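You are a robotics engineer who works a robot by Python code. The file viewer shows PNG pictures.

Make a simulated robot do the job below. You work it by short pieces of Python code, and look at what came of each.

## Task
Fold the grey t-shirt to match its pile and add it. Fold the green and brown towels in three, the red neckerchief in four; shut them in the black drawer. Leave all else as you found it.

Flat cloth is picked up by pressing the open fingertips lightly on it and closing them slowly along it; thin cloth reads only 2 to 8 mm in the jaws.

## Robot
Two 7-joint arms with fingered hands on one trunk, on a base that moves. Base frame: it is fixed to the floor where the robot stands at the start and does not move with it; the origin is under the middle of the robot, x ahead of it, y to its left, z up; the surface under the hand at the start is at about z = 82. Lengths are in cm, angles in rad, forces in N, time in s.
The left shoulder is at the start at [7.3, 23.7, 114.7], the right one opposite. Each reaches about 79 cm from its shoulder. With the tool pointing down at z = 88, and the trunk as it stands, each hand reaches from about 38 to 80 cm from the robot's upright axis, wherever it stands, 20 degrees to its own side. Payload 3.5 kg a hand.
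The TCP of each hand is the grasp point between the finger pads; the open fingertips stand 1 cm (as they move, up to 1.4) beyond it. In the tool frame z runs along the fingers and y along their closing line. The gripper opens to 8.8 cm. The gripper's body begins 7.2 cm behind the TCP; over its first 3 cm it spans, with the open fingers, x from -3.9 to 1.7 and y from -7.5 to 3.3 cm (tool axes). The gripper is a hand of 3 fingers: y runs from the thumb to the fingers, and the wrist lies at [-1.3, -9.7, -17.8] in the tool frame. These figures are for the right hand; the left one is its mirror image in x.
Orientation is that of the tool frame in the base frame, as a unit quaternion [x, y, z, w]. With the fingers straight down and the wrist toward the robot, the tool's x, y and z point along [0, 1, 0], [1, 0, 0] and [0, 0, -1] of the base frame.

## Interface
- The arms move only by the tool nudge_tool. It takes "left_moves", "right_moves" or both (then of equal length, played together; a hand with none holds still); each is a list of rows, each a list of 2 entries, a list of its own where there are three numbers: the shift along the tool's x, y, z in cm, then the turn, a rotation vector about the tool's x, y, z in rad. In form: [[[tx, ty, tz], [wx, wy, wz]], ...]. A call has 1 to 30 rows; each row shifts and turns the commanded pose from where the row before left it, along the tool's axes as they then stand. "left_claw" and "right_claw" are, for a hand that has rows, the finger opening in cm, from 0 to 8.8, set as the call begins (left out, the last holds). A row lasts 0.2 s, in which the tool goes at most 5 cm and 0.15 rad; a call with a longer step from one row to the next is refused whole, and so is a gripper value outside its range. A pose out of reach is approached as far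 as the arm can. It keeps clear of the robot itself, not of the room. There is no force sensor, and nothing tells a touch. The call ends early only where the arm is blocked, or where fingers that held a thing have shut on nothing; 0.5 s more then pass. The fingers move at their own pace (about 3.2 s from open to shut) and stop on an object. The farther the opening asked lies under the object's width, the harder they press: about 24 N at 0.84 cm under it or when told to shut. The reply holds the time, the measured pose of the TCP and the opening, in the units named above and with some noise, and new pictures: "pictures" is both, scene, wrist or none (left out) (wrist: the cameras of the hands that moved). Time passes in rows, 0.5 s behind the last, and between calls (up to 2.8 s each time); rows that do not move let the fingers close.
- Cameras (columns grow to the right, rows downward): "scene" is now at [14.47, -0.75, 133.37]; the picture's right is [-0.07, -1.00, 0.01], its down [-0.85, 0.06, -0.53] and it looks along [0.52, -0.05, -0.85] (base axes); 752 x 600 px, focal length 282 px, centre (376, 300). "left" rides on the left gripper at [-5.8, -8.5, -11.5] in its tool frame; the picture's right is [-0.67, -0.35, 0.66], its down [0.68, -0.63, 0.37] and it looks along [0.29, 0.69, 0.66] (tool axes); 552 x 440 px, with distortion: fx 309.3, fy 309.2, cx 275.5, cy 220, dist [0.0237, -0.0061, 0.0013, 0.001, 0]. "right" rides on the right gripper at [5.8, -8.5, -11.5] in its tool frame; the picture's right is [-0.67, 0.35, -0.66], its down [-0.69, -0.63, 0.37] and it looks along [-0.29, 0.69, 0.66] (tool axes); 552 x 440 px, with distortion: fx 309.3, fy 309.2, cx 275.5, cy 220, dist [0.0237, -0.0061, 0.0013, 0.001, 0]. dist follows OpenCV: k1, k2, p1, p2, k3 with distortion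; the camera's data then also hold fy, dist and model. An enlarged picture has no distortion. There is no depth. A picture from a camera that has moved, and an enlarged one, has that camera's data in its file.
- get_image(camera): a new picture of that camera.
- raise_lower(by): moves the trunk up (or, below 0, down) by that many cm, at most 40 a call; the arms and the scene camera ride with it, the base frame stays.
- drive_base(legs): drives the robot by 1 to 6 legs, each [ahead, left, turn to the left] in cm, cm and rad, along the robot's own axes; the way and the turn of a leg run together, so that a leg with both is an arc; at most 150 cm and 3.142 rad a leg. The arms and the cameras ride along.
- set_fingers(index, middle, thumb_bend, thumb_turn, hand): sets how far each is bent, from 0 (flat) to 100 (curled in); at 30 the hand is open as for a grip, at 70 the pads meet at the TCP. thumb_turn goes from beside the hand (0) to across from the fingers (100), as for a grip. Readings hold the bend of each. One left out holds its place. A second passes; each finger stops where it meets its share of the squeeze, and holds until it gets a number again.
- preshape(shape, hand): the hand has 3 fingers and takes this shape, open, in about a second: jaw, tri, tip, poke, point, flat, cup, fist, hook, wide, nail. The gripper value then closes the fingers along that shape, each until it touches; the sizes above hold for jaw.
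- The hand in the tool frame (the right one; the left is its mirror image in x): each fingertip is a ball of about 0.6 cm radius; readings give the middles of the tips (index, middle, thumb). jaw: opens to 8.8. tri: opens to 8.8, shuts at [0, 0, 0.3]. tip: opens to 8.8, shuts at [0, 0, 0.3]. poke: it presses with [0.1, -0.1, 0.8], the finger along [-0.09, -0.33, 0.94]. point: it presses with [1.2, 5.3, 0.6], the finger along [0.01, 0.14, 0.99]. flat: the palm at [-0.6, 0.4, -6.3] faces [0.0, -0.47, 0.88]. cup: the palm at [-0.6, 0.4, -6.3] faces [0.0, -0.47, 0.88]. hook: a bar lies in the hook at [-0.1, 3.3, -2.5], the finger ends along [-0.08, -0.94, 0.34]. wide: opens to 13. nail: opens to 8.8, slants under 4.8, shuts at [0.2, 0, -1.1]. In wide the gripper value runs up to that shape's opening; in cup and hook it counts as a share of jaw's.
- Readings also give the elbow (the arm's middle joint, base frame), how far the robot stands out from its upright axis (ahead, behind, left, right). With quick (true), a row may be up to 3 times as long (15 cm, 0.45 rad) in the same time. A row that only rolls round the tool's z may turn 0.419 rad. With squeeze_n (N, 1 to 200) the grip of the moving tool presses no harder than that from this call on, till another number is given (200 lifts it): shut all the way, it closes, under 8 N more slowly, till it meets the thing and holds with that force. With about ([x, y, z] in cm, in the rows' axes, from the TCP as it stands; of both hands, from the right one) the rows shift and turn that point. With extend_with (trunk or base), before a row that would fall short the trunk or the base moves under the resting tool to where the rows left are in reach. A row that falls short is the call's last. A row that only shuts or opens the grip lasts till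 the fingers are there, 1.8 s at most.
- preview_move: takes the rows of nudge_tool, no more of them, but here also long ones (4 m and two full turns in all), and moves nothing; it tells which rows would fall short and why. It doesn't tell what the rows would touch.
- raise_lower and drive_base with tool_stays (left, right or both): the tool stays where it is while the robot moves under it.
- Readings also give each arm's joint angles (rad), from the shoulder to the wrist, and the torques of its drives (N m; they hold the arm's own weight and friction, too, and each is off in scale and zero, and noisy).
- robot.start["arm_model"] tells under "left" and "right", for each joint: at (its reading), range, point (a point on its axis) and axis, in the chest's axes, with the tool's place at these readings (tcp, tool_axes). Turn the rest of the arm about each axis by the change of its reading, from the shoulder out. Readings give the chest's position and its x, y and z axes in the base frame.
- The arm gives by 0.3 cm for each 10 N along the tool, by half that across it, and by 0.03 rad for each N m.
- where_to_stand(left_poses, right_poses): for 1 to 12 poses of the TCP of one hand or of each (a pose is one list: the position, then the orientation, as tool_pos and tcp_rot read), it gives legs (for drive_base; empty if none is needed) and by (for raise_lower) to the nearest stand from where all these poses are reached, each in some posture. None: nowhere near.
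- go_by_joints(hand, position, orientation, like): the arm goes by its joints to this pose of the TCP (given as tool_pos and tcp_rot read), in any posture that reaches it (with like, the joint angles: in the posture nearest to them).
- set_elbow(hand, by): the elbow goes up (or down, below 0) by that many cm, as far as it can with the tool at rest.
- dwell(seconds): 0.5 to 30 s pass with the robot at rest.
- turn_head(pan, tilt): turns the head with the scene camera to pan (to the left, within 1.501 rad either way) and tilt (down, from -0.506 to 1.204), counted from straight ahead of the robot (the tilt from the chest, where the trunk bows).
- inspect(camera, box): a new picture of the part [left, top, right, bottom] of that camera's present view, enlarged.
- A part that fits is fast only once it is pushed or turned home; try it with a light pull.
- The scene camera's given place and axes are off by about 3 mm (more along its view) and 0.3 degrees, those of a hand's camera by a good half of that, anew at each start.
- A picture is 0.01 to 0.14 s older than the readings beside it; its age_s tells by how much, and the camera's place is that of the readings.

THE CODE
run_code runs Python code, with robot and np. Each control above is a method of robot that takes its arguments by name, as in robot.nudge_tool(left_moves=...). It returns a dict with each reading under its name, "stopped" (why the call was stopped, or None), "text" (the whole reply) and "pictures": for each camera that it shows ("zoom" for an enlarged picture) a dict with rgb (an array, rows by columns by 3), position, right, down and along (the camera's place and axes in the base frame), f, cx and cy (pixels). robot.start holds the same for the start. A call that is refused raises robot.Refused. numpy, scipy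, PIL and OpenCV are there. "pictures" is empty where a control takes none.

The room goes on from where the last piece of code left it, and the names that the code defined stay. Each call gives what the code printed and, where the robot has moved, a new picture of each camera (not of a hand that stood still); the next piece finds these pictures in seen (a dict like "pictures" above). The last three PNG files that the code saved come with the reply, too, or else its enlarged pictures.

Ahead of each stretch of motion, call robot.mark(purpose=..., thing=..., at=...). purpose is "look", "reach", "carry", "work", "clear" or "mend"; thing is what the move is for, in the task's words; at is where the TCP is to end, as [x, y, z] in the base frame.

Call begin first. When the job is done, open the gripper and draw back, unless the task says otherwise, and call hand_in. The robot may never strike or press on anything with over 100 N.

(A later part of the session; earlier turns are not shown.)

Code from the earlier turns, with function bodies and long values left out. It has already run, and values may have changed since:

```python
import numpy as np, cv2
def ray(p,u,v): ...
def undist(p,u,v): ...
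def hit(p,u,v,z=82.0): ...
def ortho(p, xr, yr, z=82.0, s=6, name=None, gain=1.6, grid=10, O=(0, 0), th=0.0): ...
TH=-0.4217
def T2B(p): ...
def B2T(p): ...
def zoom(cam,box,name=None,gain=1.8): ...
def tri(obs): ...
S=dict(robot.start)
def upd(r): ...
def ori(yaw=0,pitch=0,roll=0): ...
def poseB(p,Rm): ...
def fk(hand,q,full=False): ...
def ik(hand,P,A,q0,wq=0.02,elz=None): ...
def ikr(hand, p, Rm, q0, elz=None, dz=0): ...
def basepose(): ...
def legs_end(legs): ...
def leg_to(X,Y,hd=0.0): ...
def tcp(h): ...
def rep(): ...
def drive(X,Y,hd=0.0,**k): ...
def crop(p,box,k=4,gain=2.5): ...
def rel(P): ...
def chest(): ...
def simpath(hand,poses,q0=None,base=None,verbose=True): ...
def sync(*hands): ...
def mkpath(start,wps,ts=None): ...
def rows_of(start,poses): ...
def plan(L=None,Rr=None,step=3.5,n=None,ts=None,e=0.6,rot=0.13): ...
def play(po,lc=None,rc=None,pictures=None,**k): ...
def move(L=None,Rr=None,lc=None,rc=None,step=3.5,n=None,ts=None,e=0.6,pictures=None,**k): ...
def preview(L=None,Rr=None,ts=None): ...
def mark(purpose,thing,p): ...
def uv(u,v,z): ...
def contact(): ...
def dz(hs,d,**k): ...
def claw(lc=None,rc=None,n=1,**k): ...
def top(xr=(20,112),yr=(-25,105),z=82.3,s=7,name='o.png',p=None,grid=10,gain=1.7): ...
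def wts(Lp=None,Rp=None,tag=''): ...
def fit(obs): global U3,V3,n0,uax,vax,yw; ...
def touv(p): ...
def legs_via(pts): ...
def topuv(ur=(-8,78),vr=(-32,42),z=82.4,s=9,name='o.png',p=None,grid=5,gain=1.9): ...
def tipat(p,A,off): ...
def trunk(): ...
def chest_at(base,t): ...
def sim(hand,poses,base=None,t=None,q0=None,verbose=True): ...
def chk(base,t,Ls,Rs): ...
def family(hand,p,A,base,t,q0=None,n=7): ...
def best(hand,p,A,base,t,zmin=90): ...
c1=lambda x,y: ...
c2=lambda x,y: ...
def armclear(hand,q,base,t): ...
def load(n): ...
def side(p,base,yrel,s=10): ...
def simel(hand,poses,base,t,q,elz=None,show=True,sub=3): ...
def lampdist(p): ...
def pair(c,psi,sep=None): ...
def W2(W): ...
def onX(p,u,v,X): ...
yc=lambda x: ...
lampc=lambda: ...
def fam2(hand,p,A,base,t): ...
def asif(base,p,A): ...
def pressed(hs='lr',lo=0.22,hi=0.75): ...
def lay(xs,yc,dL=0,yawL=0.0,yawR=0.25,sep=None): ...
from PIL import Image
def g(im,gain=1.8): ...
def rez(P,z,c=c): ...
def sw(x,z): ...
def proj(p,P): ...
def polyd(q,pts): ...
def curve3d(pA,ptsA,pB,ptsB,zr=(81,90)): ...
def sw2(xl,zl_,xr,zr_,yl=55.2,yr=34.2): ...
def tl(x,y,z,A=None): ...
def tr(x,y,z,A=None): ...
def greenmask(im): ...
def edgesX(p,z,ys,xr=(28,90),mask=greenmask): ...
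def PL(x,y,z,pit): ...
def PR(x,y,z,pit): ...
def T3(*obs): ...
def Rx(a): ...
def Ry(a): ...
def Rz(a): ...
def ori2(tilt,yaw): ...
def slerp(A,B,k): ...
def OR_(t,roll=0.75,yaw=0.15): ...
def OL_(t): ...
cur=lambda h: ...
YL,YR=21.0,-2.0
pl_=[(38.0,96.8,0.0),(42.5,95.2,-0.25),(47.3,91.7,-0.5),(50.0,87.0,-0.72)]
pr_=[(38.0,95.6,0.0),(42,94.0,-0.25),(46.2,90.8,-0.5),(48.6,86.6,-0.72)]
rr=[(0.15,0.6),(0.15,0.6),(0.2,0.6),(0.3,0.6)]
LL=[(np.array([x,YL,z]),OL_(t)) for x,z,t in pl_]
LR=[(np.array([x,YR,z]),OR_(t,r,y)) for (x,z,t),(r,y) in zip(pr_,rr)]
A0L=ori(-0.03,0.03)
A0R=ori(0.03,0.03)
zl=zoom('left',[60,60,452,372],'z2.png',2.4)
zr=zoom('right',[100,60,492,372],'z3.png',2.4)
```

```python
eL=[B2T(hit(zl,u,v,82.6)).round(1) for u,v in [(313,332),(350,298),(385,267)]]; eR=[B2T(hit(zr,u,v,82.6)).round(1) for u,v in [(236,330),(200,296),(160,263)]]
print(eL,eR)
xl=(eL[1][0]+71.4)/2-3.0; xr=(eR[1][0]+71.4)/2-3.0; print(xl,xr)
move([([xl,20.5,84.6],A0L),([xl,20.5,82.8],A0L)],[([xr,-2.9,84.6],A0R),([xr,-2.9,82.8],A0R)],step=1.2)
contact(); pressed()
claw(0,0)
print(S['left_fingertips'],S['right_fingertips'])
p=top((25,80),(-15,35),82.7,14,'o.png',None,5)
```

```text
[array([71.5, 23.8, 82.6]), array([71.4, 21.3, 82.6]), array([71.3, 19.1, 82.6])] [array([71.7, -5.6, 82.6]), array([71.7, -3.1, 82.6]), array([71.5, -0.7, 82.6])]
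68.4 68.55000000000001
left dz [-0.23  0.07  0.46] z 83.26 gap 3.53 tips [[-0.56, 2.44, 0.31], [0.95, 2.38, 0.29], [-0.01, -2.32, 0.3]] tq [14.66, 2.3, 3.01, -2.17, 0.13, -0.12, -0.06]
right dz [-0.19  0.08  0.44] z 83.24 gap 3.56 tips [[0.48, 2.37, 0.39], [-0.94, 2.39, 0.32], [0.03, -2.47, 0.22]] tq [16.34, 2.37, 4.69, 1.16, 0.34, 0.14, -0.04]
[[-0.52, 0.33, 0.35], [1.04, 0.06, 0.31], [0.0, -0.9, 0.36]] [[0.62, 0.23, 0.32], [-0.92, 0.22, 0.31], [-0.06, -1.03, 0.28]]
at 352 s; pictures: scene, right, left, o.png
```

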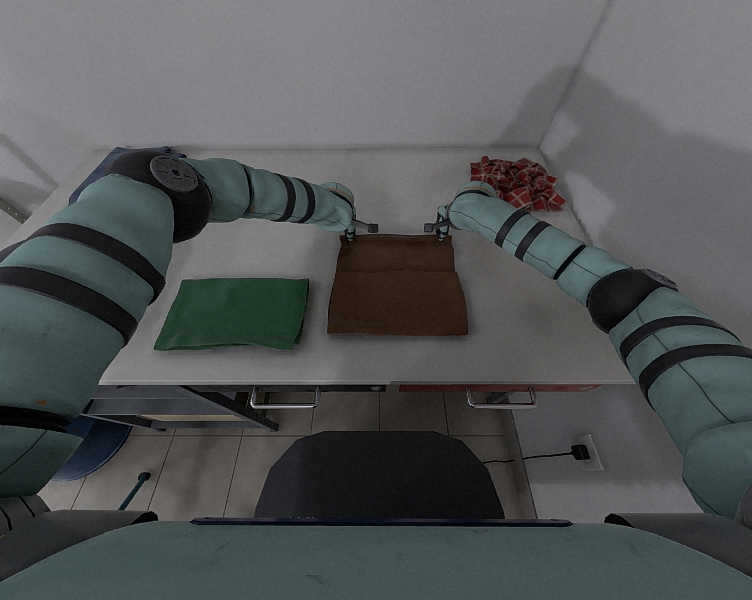

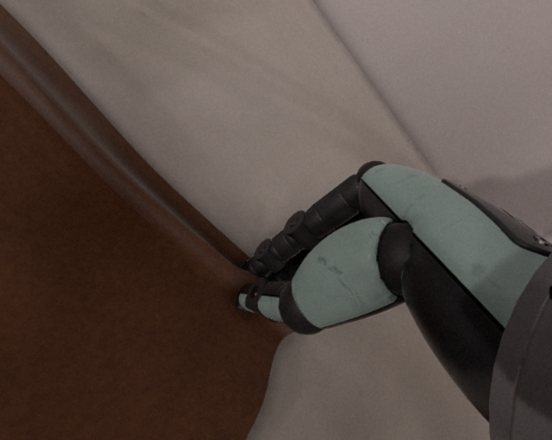

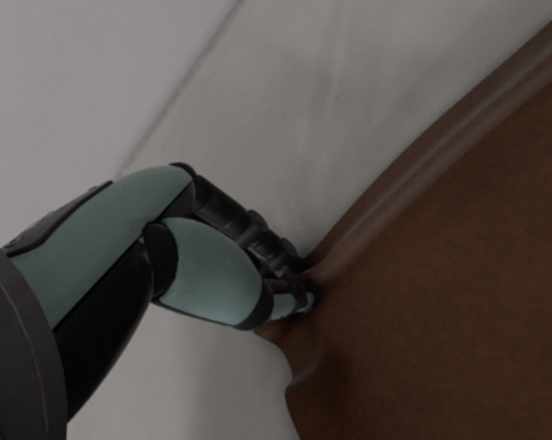

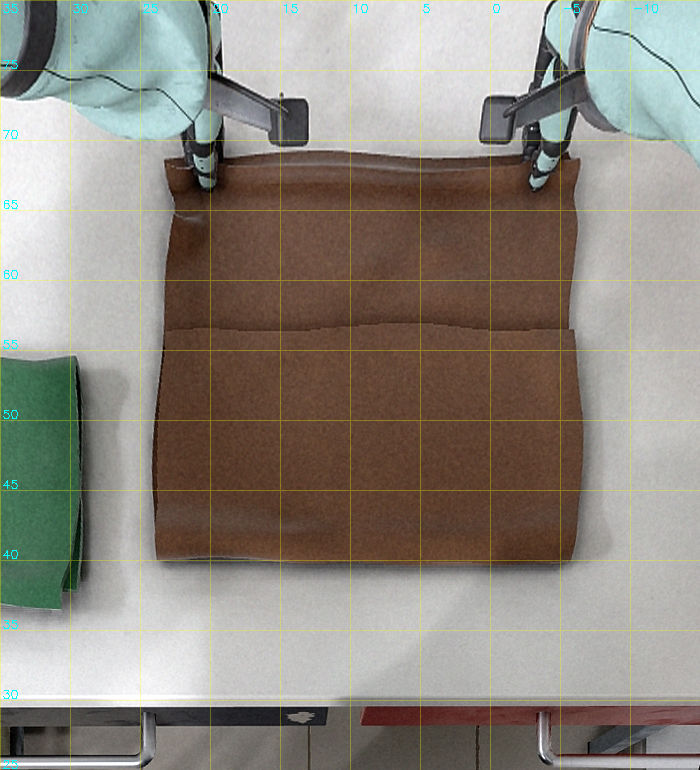

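```python
def PL(x,y,z,pit): return (np.array([x,y,z]),ori(-0.03,pit))
def PR(x,y,z,pit): return (np.array([x,y,z]),ori(0.03,pit))
arc=[(67.2,87.5,0.1),(63,91.8,0.22),(57.3,93.3,0.4),(52.2,91.8,0.57),(49,88.5,0.7),(47.8,86.4,0.75)]
ys=np.linspace(0,1,len(arc))
mark('work','brown towel',[47.8,9,86.4])
move([PL(x,20.5+0.4*k,z,t) for (x,z,t),k in zip(arc,ys)],[PR(x,-2.9,z,t) for (x,z,t),k in zip(arc,ys)],step=2.2)
rep()
p=top((25,80),(-15,35),83.4,14,'o.png',None,5)
```

```text
t 356.3 base [ 2.5350e+00  1.3259e+01 -2.0000e-03] stopped None trunk [-25.1, 20.3]
left [47.71 20.88 86.43] y [ 0.73 -0.02  0.68] z [ 0.68 -0.02 -0.73] gap 0.0 elbow [ 33.  49. 105.] q [1.117, 0.651, -1.775, 2.068, 0.267, -2.157, 2.721]
right [47.75 -2.89 86.43] y [0.73 0.02 0.68] z [ 0.68  0.02 -0.73] gap 0.0 elbow [ 18. -31.  97.] q [0.422, 0.869, -1.07, 2.173, -0.346, -1.429, 1.991]
at 356 s; pictures: scene, right, left, o.png
```

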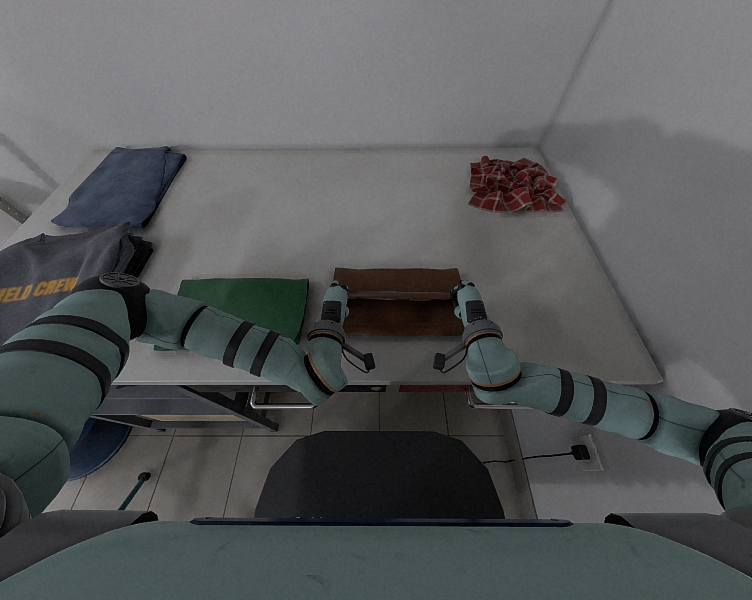

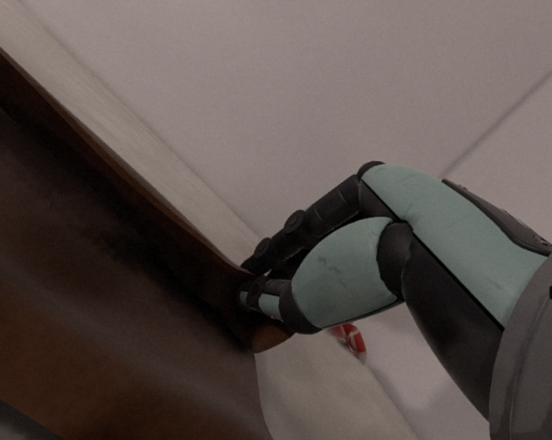

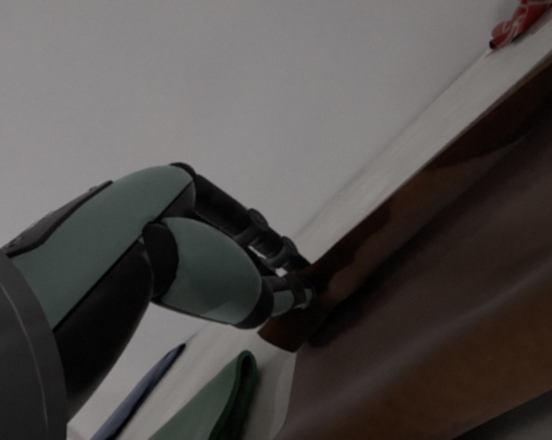

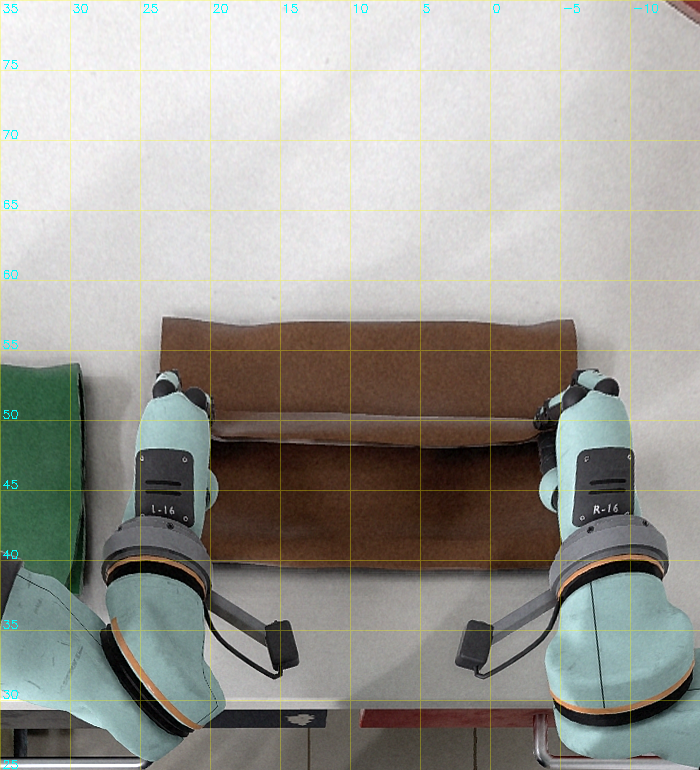

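```python
move([PL(47.6,20.9,85.7,0.75)],[PR(47.6,-2.9,85.7,0.75)],step=1.0)
mark('clear','brown towel',[44,9,91])
move([PL(47.5,20.9,85.9,0.75),PL(47.1,20.9,86.6,0.62),PL(46.5,20.9,88,0.35),PL(44.3,20.9,89.3,0.25)],
     [PR(47.5,-2.9,85.9,0.75),PR(47.1,-2.9,86.6,0.62),PR(46.5,-2.9,88,0.35),PR(44.3,-2.5,89.3,0.25)],lc=4.0,rc=4.0,n=13)
rep()
p=top((25,80),(-15,35),83.6,14,'o.png',None,5)
```

```text
t 360.0 base [ 2.5350e+00  1.3259e+01 -2.0000e-03] stopped None trunk [-25.1, 20.3]
left [44.25 20.97 89.34] y [ 0.97 -0.03  0.25] z [ 0.25 -0.01 -0.97] gap 4.06 elbow [ 34.  51. 108.] q [1.171, 0.771, -1.463, 2.295, 0.878, -2.032, 2.44]
right [44.19 -2.51 89.36] y [0.97 0.03 0.25] z [ 0.25  0.01 -0.97] gap 4.03 elbow [ 21. -31.  99.] q [0.529, 0.878, -0.831, 2.402, 0.634, -1.813, 1.773]
at 360 s; pictures: scene, right, left, o.png
```

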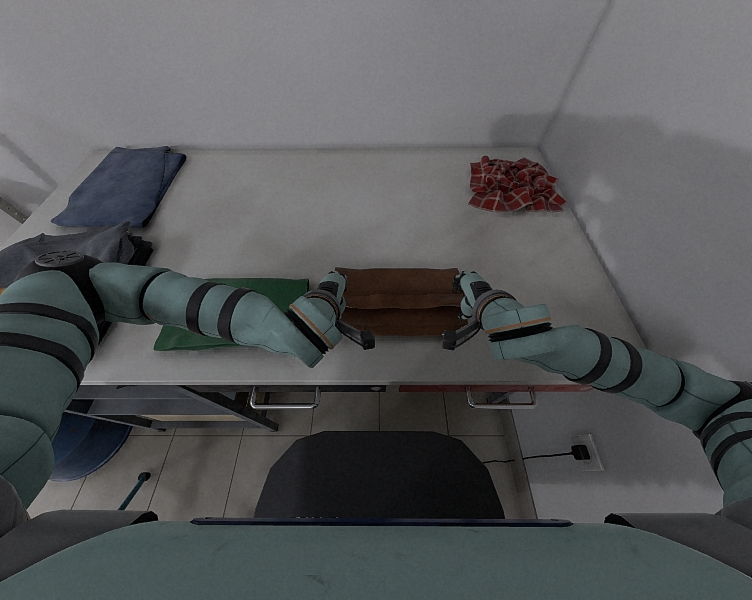

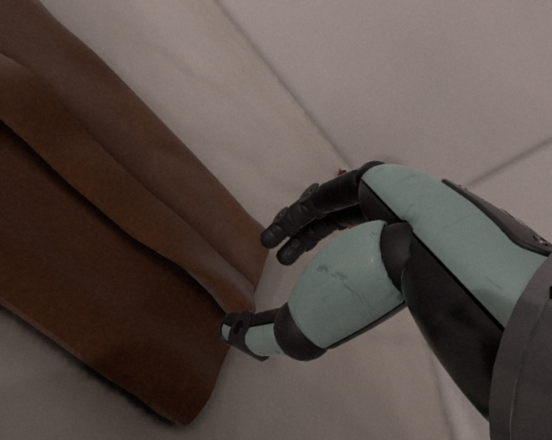

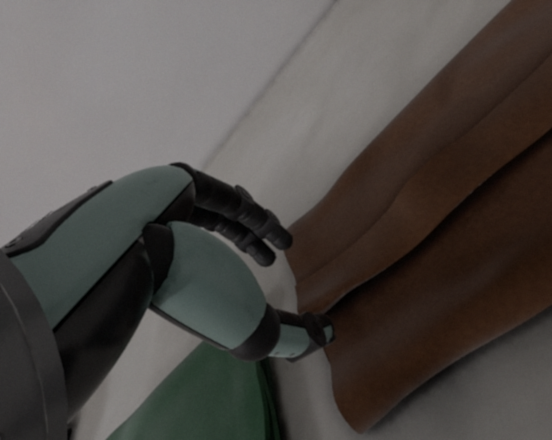

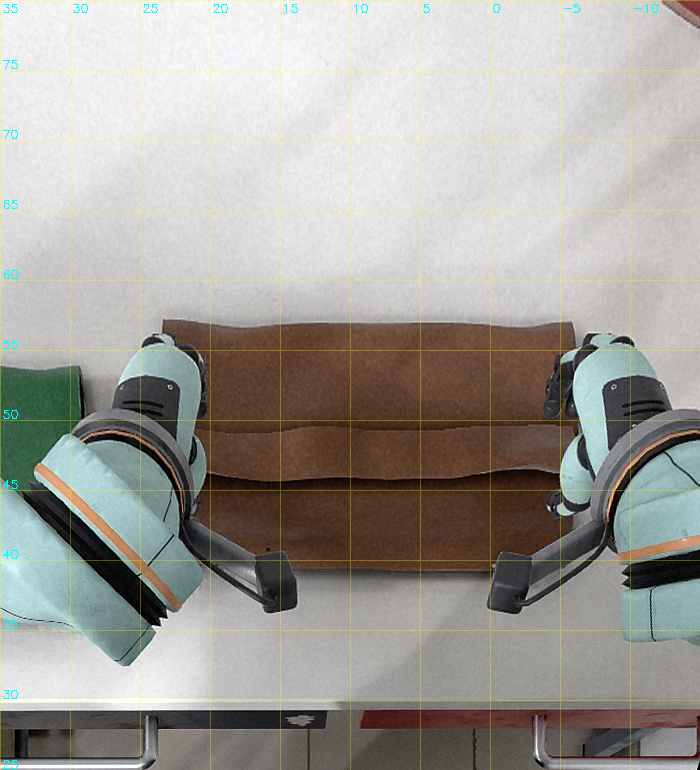

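```python
zl=zoom('left',[250,60,552,400],'z2.png',3.2)
zr=zoom('right',[0,40,302,380],'z3.png',3.0)
zs=zoom('scene',[320,255,480,350],'z1.png',2.4)
```

```text
at 360 s; pictures: z2.png, z3.png, z1.png
```

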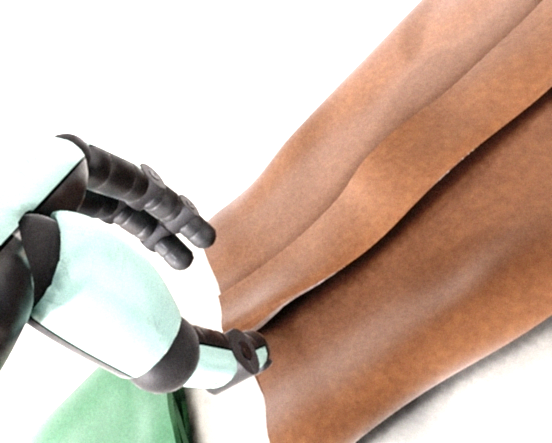

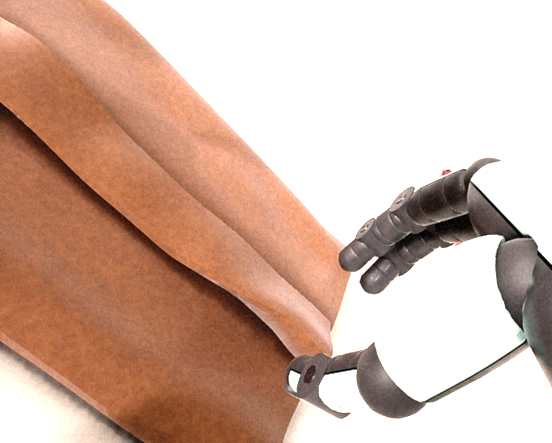

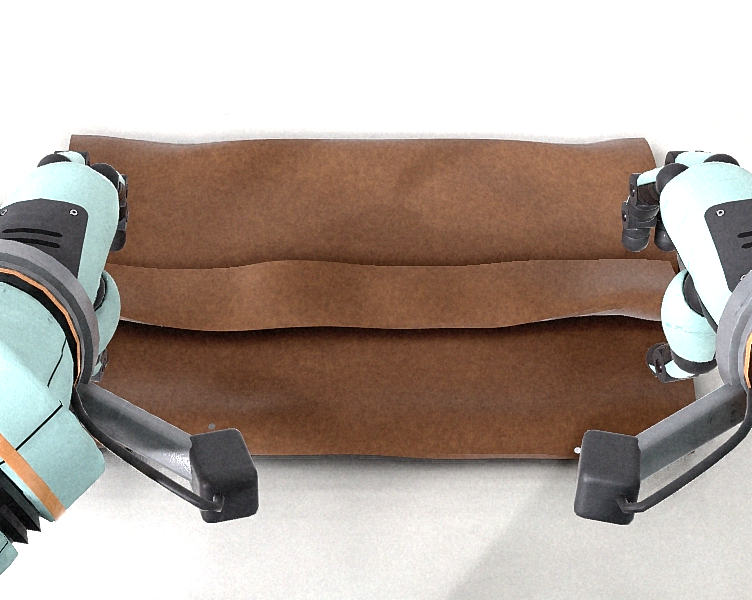

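```python
eS=[(105,263),(160,266),(215,269),(250,263),(285,260),(340,262),(400,266),(460,266),(520,261),(560,258),(620,260),(670,261)]
rS=[(120,320),(170,328),(215,331),(280,328),(330,326),(400,328),(480,326),(540,320),(600,315),(660,320)]
print('edge L',*curve3d(zl,[(221,296),(260,268),(310,225),(345,188),(375,152),(420,110),(480,58),(530,12)],zs,eS),sep='\n')
print('edge R',*curve3d(zr,[(10,18),(45,48),(100,100),(150,155),(210,210),(255,252),(295,288),(330,322)],zs,eS),sep='\n')
print('roll L',curve3d(zl,[(285,305),(350,262),(420,200),(500,128)],zs,rS))
print('roll R',curve3d(zr,[(20,118),(100,198),(170,255),(240,300)],zs,rS))
```

```text
edge L
[45.49, 21.85, 87.5, np.float64(40.8)]
[49.19, 21.07, 83.85, np.float64(0.2)]
[48.91, 17.53, 83.9, np.float64(0.2)]
[48.75, 15.03, 84.25, np.float64(0.0)]
[48.92, 12.89, 84.45, np.float64(0.1)]
[48.83, 10.27, 84.5, np.float64(0.1)]
[48.61, 7.24, 84.5, np.float64(0.1)]
[48.68, 4.74, 84.4, np.float64(0.1)]
edge R
[48.25, 14.21, 85.25, np.float64(0.3)]
[48.45, 12.76, 85.2, np.float64(0.0)]
[48.24, 9.91, 85.4, np.float64(0.0)]
[48.23, 7.04, 85.1, np.float64(0.2)]
[48.26, 3.55, 85.15, np.float64(0.2)]
[48.87, 0.59, 84.65, np.float64(0.1)]
[48.75, -2.16, 84.85, np.float64(0.1)]
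[48.65, -4.82, 84.9, np.float64(0.0)]
roll L [[44.92, 20.37, 85.15, np.float64(10.8)], [45.7, 17.25, 83.6, np.float64(0.0)], [45.69, 13.35, 83.65, np.float64(0.0)], [45.86, 9.31, 83.55, np.float64(0.0)]]
roll R [[45.13, 10.38, 84.85, np.float64(0.1)], [45.57, 6.79, 83.95, np.float64(0.1)], [45.58, 3.28, 84.15, np.float64(0.1)], [45.43, -0.1, 85.1, np.float64(0.1)]]
at 360 s; pictures: none, as the robot has not moved
```

```python
BL=ori(-0.22,-0.3); BR=ori(0.22,-0.3); OFL=(0.2,3.35,0.25); OFR=(-0.2,3.35,0.25)
def fl(x,y,z): return (tipat([x,y,z],BL,OFL),BL)
def fr(x,y,z): return (tipat([x,y,z],BR,OFR),BR)
WL=[fl(50.3,16,87.3),fl(50.2,15.5,84.45)]; WR=[fr(50.3,-2.5,87.3),fr(50.2,-2.5,84.4)]
preview(WL+[fl(43,15.5,85)],WR+[fr(43,-2.5,85)])
mark('mend','brown towel',WL[-1][0])
move(WL,WR,lc=5.5,rc=5.5,step=1.5)
contact()
move([fl(48.5,15.5,84.5),fl(47.0,15.5,84.65)],[fr(48.5,-2.5,84.45),fr(47.0,-2.5,84.6)],step=0.8)
rep()
zl=zoom('left',[150,100,552,440],'z2.png',3.0)
zr=zoom('right',[0,100,402,440],'z3.png',3.0)
p=top((25,65),(-15,35),83.6,14,'o.png',None,5)
```

```text
every row is in reach
left fingertips at the last pose, as now bent (base frame): [[44.5, -3.5, 85.2], [45.4, -2.4, 85.2], [40.8, -0.1, 86.8]]
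right fingertips at the last pose, as now bent (base frame): [[37.6, -19.0, 85.2], [37.3, -20.4, 85.2], [32.5, -18.5, 86.9]]
left dz [-0.08  0.07  0.02] z 85.7 gap 5.42 tips [[-0.54, 3.29, 0.27], [0.95, 3.3, 0.31], [-0.01, -3.44, 0.34]] tq [15.08, 2.76, 6.37, 0.67, -0.2, -0.02, 0.01]
right dz [-0.03 -0.09  0.  ] z 85.63 gap 5.33 tips [[0.5, 3.29, 0.28], [-0.86, 3.43, 0.36], [0.02, -3.37, 0.22]] tq [13.23, 3.32, 7.74, 1.81, -0.07, 0.21, -0.06]
t 364.0 base [ 2.5350e+00  1.3259e+01 -2.0000e-03] stopped None trunk [-25.1, 20.3]
left [43.88 16.12 85.93] y [ 0.93 -0.21 -0.3 ] z [-0.29  0.06 -0.96] gap 5.42 elbow [ 37.  46. 111.] q [1.312, 0.648, -1.395, 1.92, 1.407, -1.623, 1.878]
right [43.84 -3.04 85.87] y [ 0.93  0.21 -0.29] z [-0.29 -0.06 -0.96] gap 5.33 elbow [ 26. -30. 103.] q [0.747, 0.892, -0.817, 2.101, 1.377, -1.827, 1.494]
at 364 s; pictures: scene, right, left, z2.png, z3.png, o.png
```

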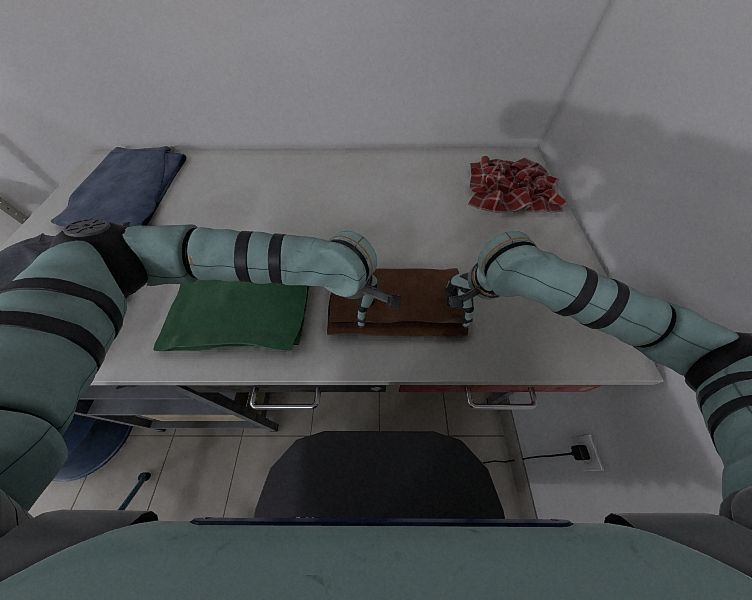

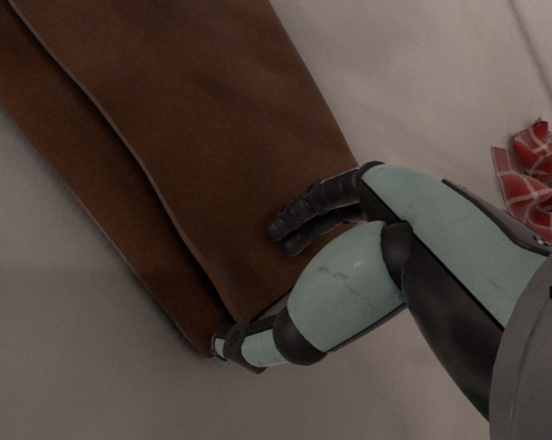

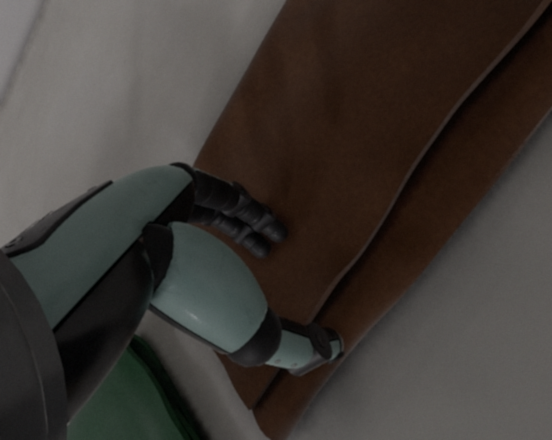

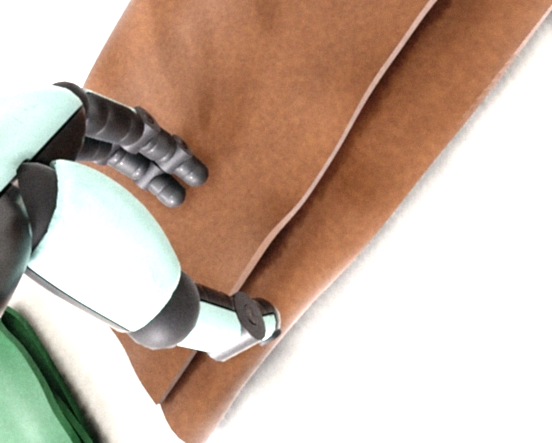

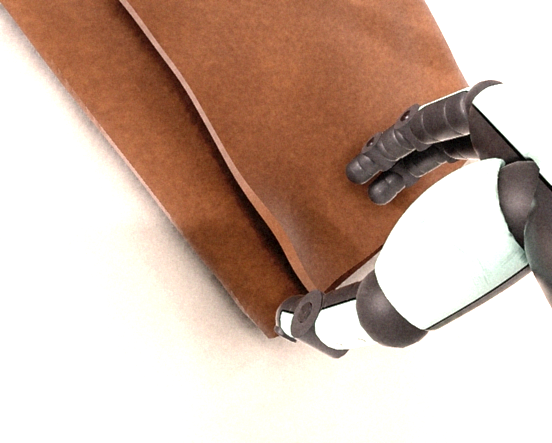

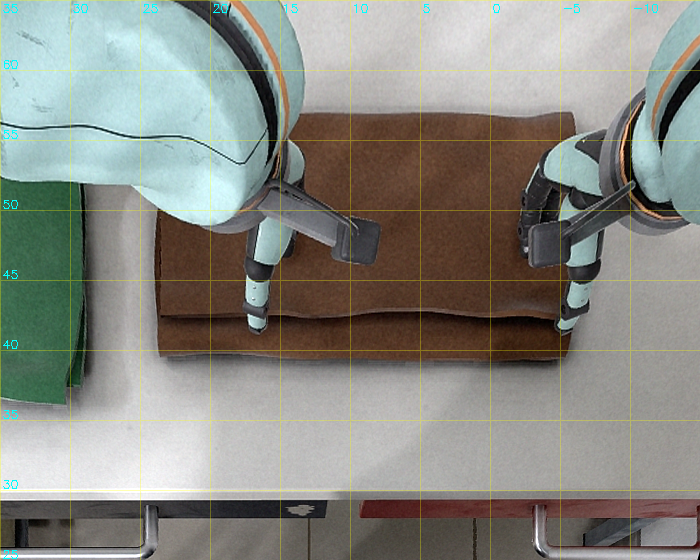

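```python
zN=zoom('scene',[458,135,578,231],'z1.png',2.0)
ortho(zN,(72,112),(-46,-8),z=83,s=20,th=TH,name='o.png',grid=5,gain=2.0)
print(B2T(zN['position']))
```

```text
[ 14.9135572   13.41996317 136.86      ]
at 364 s; pictures: z1.png, o.png
```

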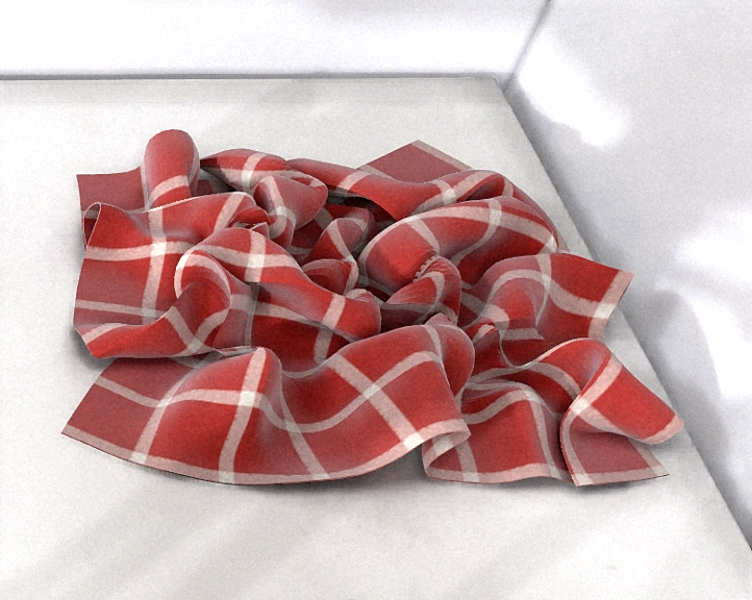

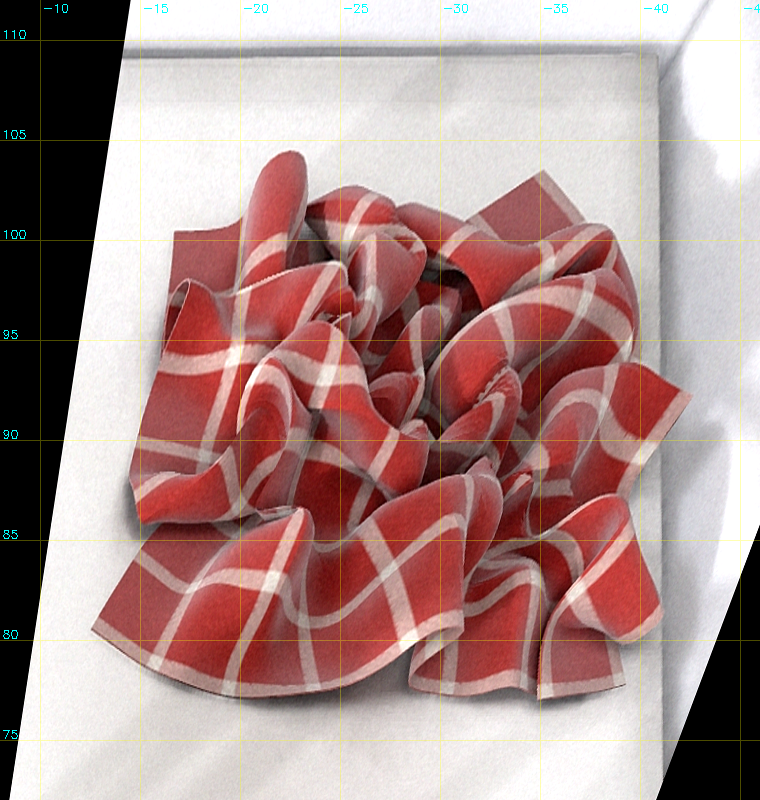

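```python
print(S['stands out'], S['chest position'], S['trunk travel left (down, up)'])
zD1=zoom('scene',[170,350,410,450],'z1.png',2.6)
zD1b=zoom('scene',[235,375,335,425],'z2.png',2.6)
import glob,os
print(sorted(glob.glob('*_scene*'))[:5], os.getcwd())
```

```text
[48.0, 26.0, 39.0, 51.0] [8.34, 10.99, 117.55] [-25.1, 20.3]
[] /workdir/runs/start0
at 364 s; pictures: z1.png, z2.png
```

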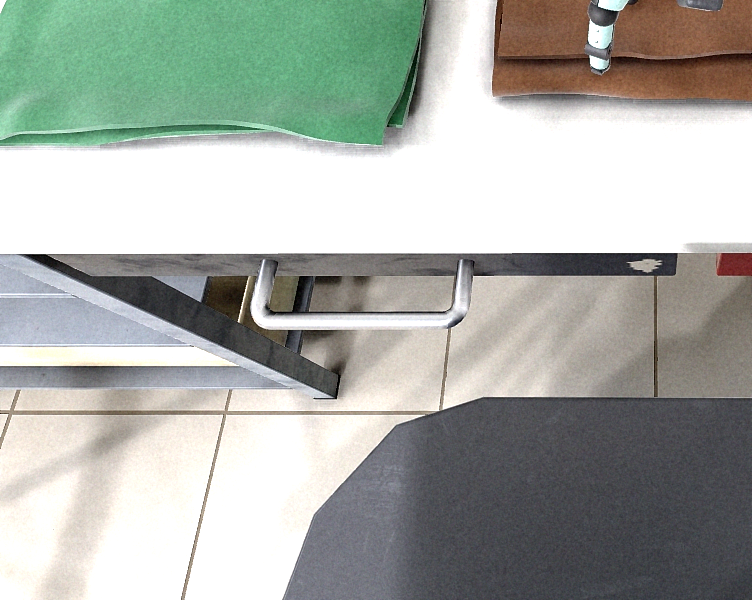

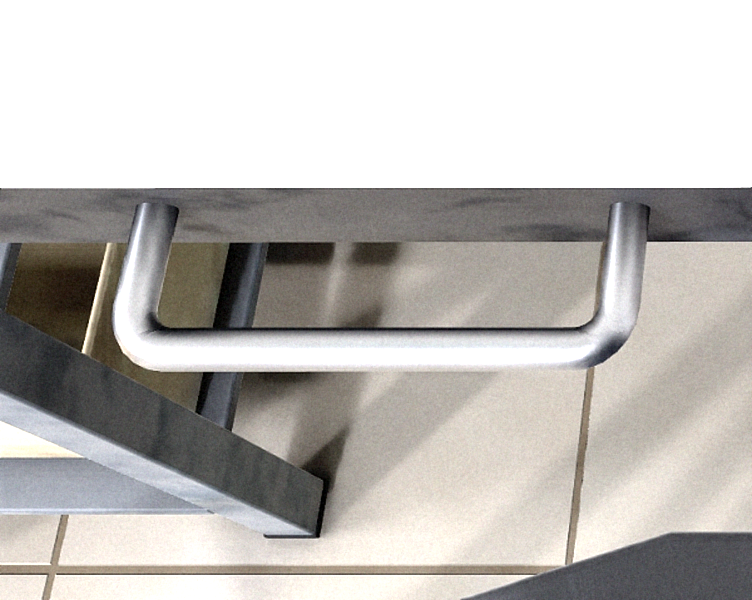

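```python
nb=(-24,11,0.0)
AHd=ori(0,1.05)
def hd(x,y=34.5,z=75.7): return (np.array([x,y,z]),AHd)
P=[(np.array([17.5,22,90]),ori(0,0.3)),(np.array([18,32,82]),ori(0,0.8)),hd(21,z=78),hd(27),hd(17),hd(7),hd(-3)]
preview([asif(nb,*w) for w in P],None)
sim('left',P,base=nb);
```

```text
left hand would fall short: row 19, 20, 21, 22 (row 19: the arm would meet the robot's body; short by 2.0 cm and 0.0 rad; the last pose is in reach with the trunk moved by -5.0 cm; with extend_with the robot looks for a place from which the rows are in reach)
left fingertips at the last pose, as now bent (base frame): [[38.0, 22.7, 78.4], [38.6, 23.9, 78.4], [35.2, 24.5, 72.6]]
l [17.5 22.  90. ] q [ 1.05  0.86 -1.4   2.36  0.78 -2.03  2.38] err 0.0 0.0 elbow [  5.  52. 107.] wrist [  3.  23. 104.]
l [18 32 82] q [ 0.92  0.97 -1.89  2.08 -0.16 -1.98  2.83] err 0.0 0.0 elbow [  0.  56. 105.] wrist [-2. 33. 87.]
l [21.  34.5 78. ] q [ 0.72  0.86 -1.76  1.67 -0.49 -1.93  2.98] err 0.0 0.0 elbow [ -3.  54. 100.] wrist [ 1. 36. 78.]
l [27.  34.5 75.7] q [ 0.73  0.76 -1.67  1.4  -0.57 -1.71  2.98] err 0.0 0.0 elbow [-2. 52. 99.] wrist [ 7. 36. 76.]
l [17.  34.5 75.7] q [ 0.56  0.84 -1.68  1.65 -0.62 -1.93  2.96] err 0.0 0.0 elbow [-7. 54. 98.] wrist [-3. 36. 76.]
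l [ 7.  34.5 75.7] q [ 0.36  0.88 -1.71  1.77 -0.71 -2.12  2.98] err 0.0 0.0 elbow [-12.  56.  97.] wrist [-13.  36.  76.]
l [-3.  34.5 75.7] q [ 0.07  0.88 -1.64  1.79 -0.93 -2.19  2.98] err 0.0 0.0 elbow [-20.  56.  96.] wrist [-23.  36.  76.]
at 364 s; pictures: scene
```

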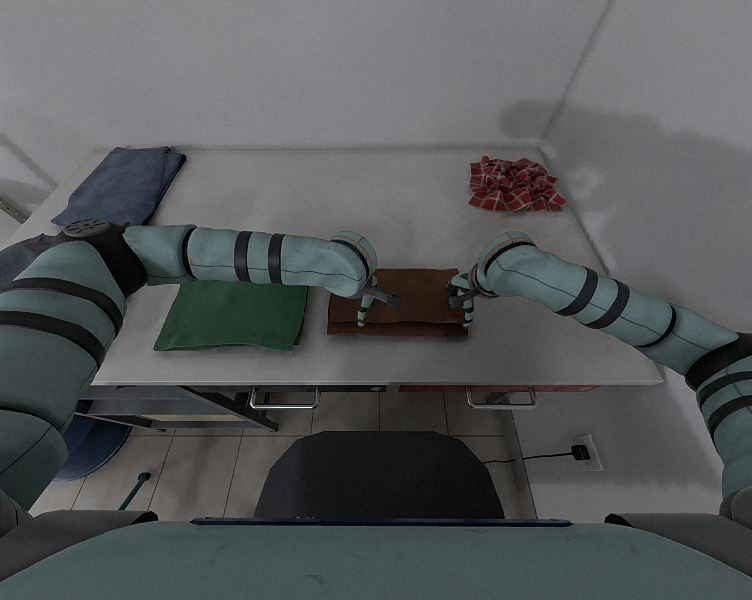

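```python
for nb,pt in [((-32,13,0.0),0.9),((-32,13,0.0),1.05),((-28,11,0.0),0.9)]:
    AHd=ori(0,pt)
    P=[(np.array([nb[0]+43,nb[1]+9,91]),ori(0,0.2)),(np.array([17,32,83]),ori(0,0.7)),hd(22,z=78.5),hd(27),hd(17),hd(7),hd(-3)]
    print(nb,pt); preview([asif(nb,*w) for w in P],None)
nb=(-32,13,0.0); AHd=ori(0,0.9); sim('left',[(np.array([nb[0]+43,nb[1]+9,91]),ori(0,0.2)),(np.array([17,32,83]),ori(0,0.7)),hd(22,z=78.5),hd(27),hd(17),hd(7),hd(-3)],base=nb);
print([ (j['range']) for j in robot.start['arm_model']['left']['joints']] if 'joints' in robot.start['arm_model']['left'] else robot.start['arm_model']['left'].keys())
```

```text
(-32, 13, 0.0) 0.9
every row is in reach
left fingertips at the last pose, as now bent (base frame): [[44.8, 17.4, 78.1], [45.4, 18.7, 78.1], [41.2, 19.6, 72.9]]
(-32, 13, 0.0) 1.05
left hand would fall short: row 22, 23 (row 22: the arm would meet the robot's body; short by 0.7 cm and 0.0 rad; the last pose is in reach with the trunk moved by -5.0 cm; with extend_with the robot looks for a place from which the rows are in reach)
left fingertips at the last pose, as now bent (base frame): [[44.6, 17.5, 78.4], [45.1, 18.8, 78.4], [41.7, 19.4, 72.6]]
(-28, 11, 0.0) 0.9
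every row is in reach
left fingertips at the last pose, as now bent (base frame): [[42.0, 20.9, 78.1], [42.6, 22.2, 78.1], [38.4, 23.0, 72.9]]
l [11 22 91] q [ 1.18  0.82 -1.38  2.28  0.98 -1.98  2.36] err 0.0 0.0 elbow [ -1.  52. 110.] wrist [ -2.  23. 107.]
l [17 32 83] q [ 1.08  0.94 -1.83  1.98 -0.   -1.72  2.69] err 0.0 0.0 elbow [ -4.  56. 108.] wrist [-2. 33. 90.]
l [22.  34.5 78.5] q [ 1.01  0.79 -1.88  1.56 -0.24 -1.68  2.93] err 0.0 0.0 elbow [ -4.  53. 104.] wrist [ 2. 36. 82.]
l [27.  34.5 75.7] q [ 1.02  0.65 -1.89  1.25 -0.3  -1.5   2.98] err 0.0 0.0 elbow [ -3.  49. 103.] wrist [ 7. 36. 79.]
l [17.  34.5 75.7] q [ 0.87  0.78 -1.85  1.59 -0.31 -1.78  2.94] err 0.0 0.0 elbow [ -7.  53. 101.] wrist [-3. 36. 79.]
l [ 7.  34.5 75.7] q [ 0.69  0.85 -1.85  1.81 -0.37 -2.02  2.94] err 0.0 0.0 elbow [-12.  56.  99.] wrist [-13.  36.  79.]
l [-3.  34.5 75.7] q [ 0.48  0.86 -1.88  1.92 -0.48 -2.23  2.96] err 0.0 0.0 elbow [-17.  57.  97.] wrist [-23.  36.  79.]
dict_keys(['at', 'range', 'point', 'axis', 'slides', 'tcp', 'tool_axes'])
at 364 s; pictures: scene
```

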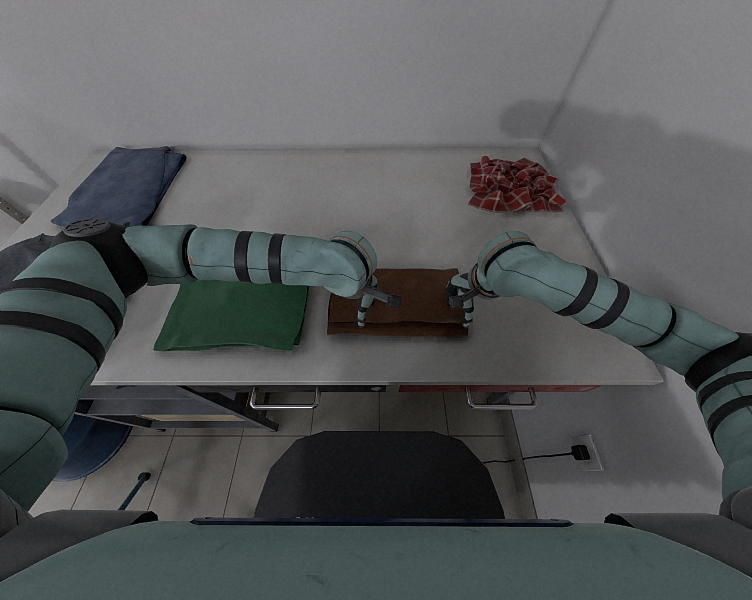

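```python
mark('clear','brown towel',[45,12,92])
move([([44,17,89],ori(-0.2,-0.2)),([46,23,93],ori(0,0.2))],[([44,-2.5,89],ori(0.2,-0.2)),([47,0,93],ori(0.1,0.1))],lc=4.4,rc=4.6,step=2.5)
rep()
mark('look','black drawer',[46,23,93])
r=robot.turn_head(pan=-1.45,tilt=0.75); upd(r)
Image.fromarray(g(r['pictures']['scene']['rgb'],1.7)).save('z1.png'); pBack=r['pictures']['scene']
```

```text
t 365.9 base [ 2.5350e+00  1.3259e+01 -2.0000e-03] stopped None trunk [-25.1, 20.3]
left [45.96 23.12 93.08] y [ 0.98 -0.    0.2 ] z [ 0.2  -0.   -0.98] gap 4.37 elbow [ 34.  53. 114.] q [1.306, 0.89, -1.428, 2.325, 1.049, -1.939, 2.405]
right [ 4.696e+01 -3.000e-02  9.306e+01] y [0.99 0.1  0.1 ] z [ 0.1   0.01 -0.99] gap 4.5 elbow [ 27. -29. 103.] q [0.789, 0.855, -0.801, 2.295, 1.07, -1.922, 1.772]
at 368 s; pictures: scene, right, left, z1.png
```

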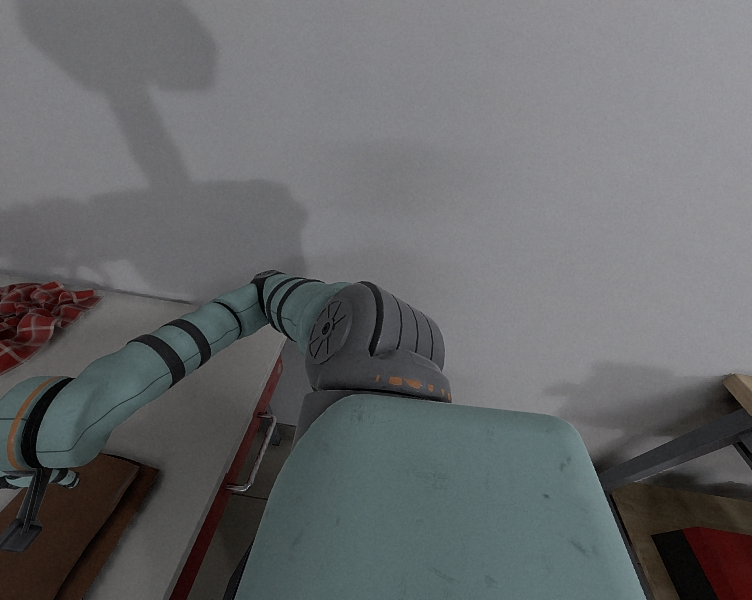

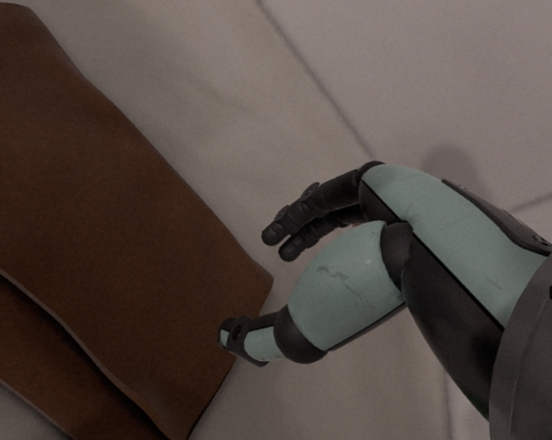

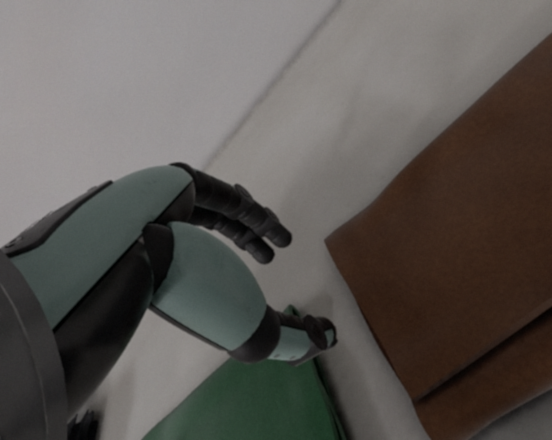

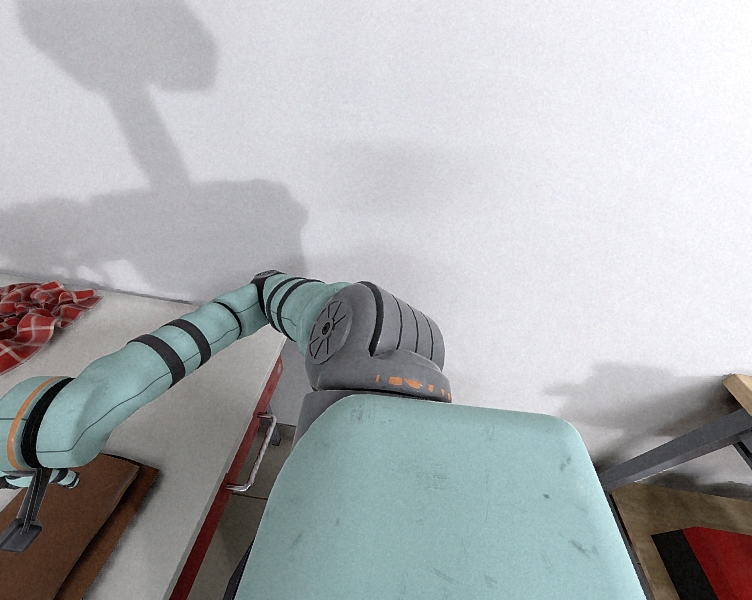

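```python
def onY(p,u,v,Y):
    c=B2T(p['position']); q=B2T(hit(p,u,v,0.0)); return c+(q-c)*(Y-c[1])/(q[1]-c[1])
zb=zoom('scene',[560,330,752,600],'z1.png',2.2)
for Y in (-43,-40,-35):
    print(Y,[onY(pBack,u,v,Y).round(0).tolist() for u,v in [(724,378),(733,373),(745,412),(603,478),(612,490),(750,500)]])
print('floor',[B2T(hit(pBack,u,v,0)).round(0).tolist() for u,v in [(597,470),(603,482),(650,590)]])
print('shelf z=15,25',[[B2T(hit(pBack,u,v,z)).round(0).tolist() for u,v in [(612,490),(652,598),(752,500)]] for z in (15,25)])
```

```text
-43 [[-80.0, -43.0, 86.0], [-80.0, -43.0, 88.0], [-98.0, -43.0, 73.0], [-101.0, -43.0, 9.0], [-113.0, -43.0, -3.0], [-162.0, -43.0, 13.0]]
-40 [[-75.0, -40.0, 89.0], [-74.0, -40.0, 91.0], [-91.0, -40.0, 78.0], [-94.0, -40.0, 17.0], [-106.0, -40.0, 6.0], [-151.0, -40.0, 20.0]]
-35 [[-65.0, -35.0, 95.0], [-65.0, -35.0, 97.0], [-80.0, -35.0, 84.0], [-83.0, -35.0, 31.0], [-93.0, -35.0, 21.0], [-134.0, -35.0, 34.0]]
floor [[-107.0, -50.0, 0.0], [-108.0, -45.0, 0.0], [-109.0, -10.0, 0.0]]
shelf z=15,25 [[[-98.0, -37.0, 15.0], [-96.0, -6.0, 15.0], [-160.0, -42.0, 15.0]], [[-89.0, -33.0, 25.0], [-88.0, -5.0, 25.0], [-146.0, -38.0, 25.0]]]
at 368 s; pictures: z1.png
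```

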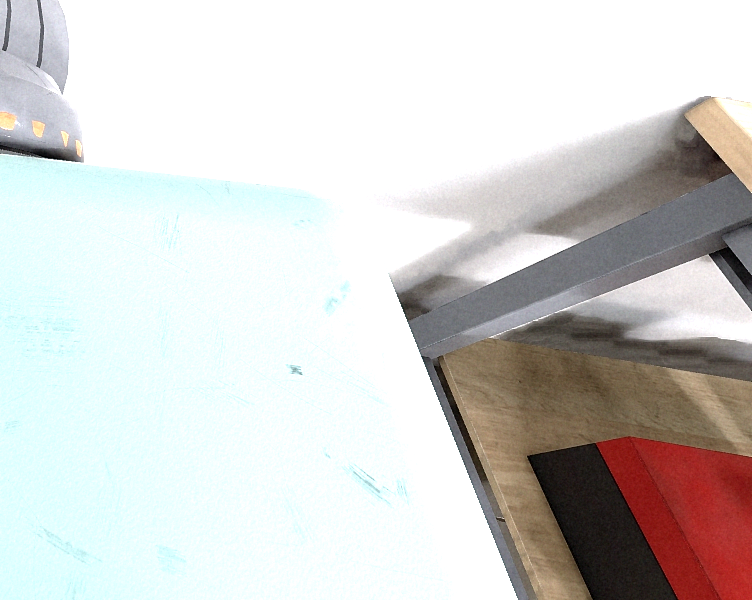

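```python
mark('reach','black drawer',[27,34,75.7])
r=robot.turn_head(pan=0.0,tilt=0.85); upd(r)
drive(-28,12.5,0.0); sync(); rep()
zD2=zoom('scene',[210,230,400,330],'z1.png',2.6)
```

```text
t 372.4 base [-2.7994e+01  1.2562e+01  2.0000e-03] stopped None trunk [-25.2, 20.3]
left [15.06 22.4  93.15] y [ 0.98 -0.    0.2 ] z [ 0.2  -0.   -0.98] gap 4.37 elbow [  3.  52. 114.] q [1.307, 0.89, -1.428, 2.325, 1.049, -1.939, 2.405]
right [16.07 -0.76 93.12] y [0.99 0.1  0.1 ] z [ 0.1   0.01 -1.  ] gap 4.5 elbow [ -4. -30. 103.] q [0.789, 0.857, -0.801, 2.297, 1.07, -1.922, 1.772]
at 372 s; pictures: scene, right, left, z1.png
```

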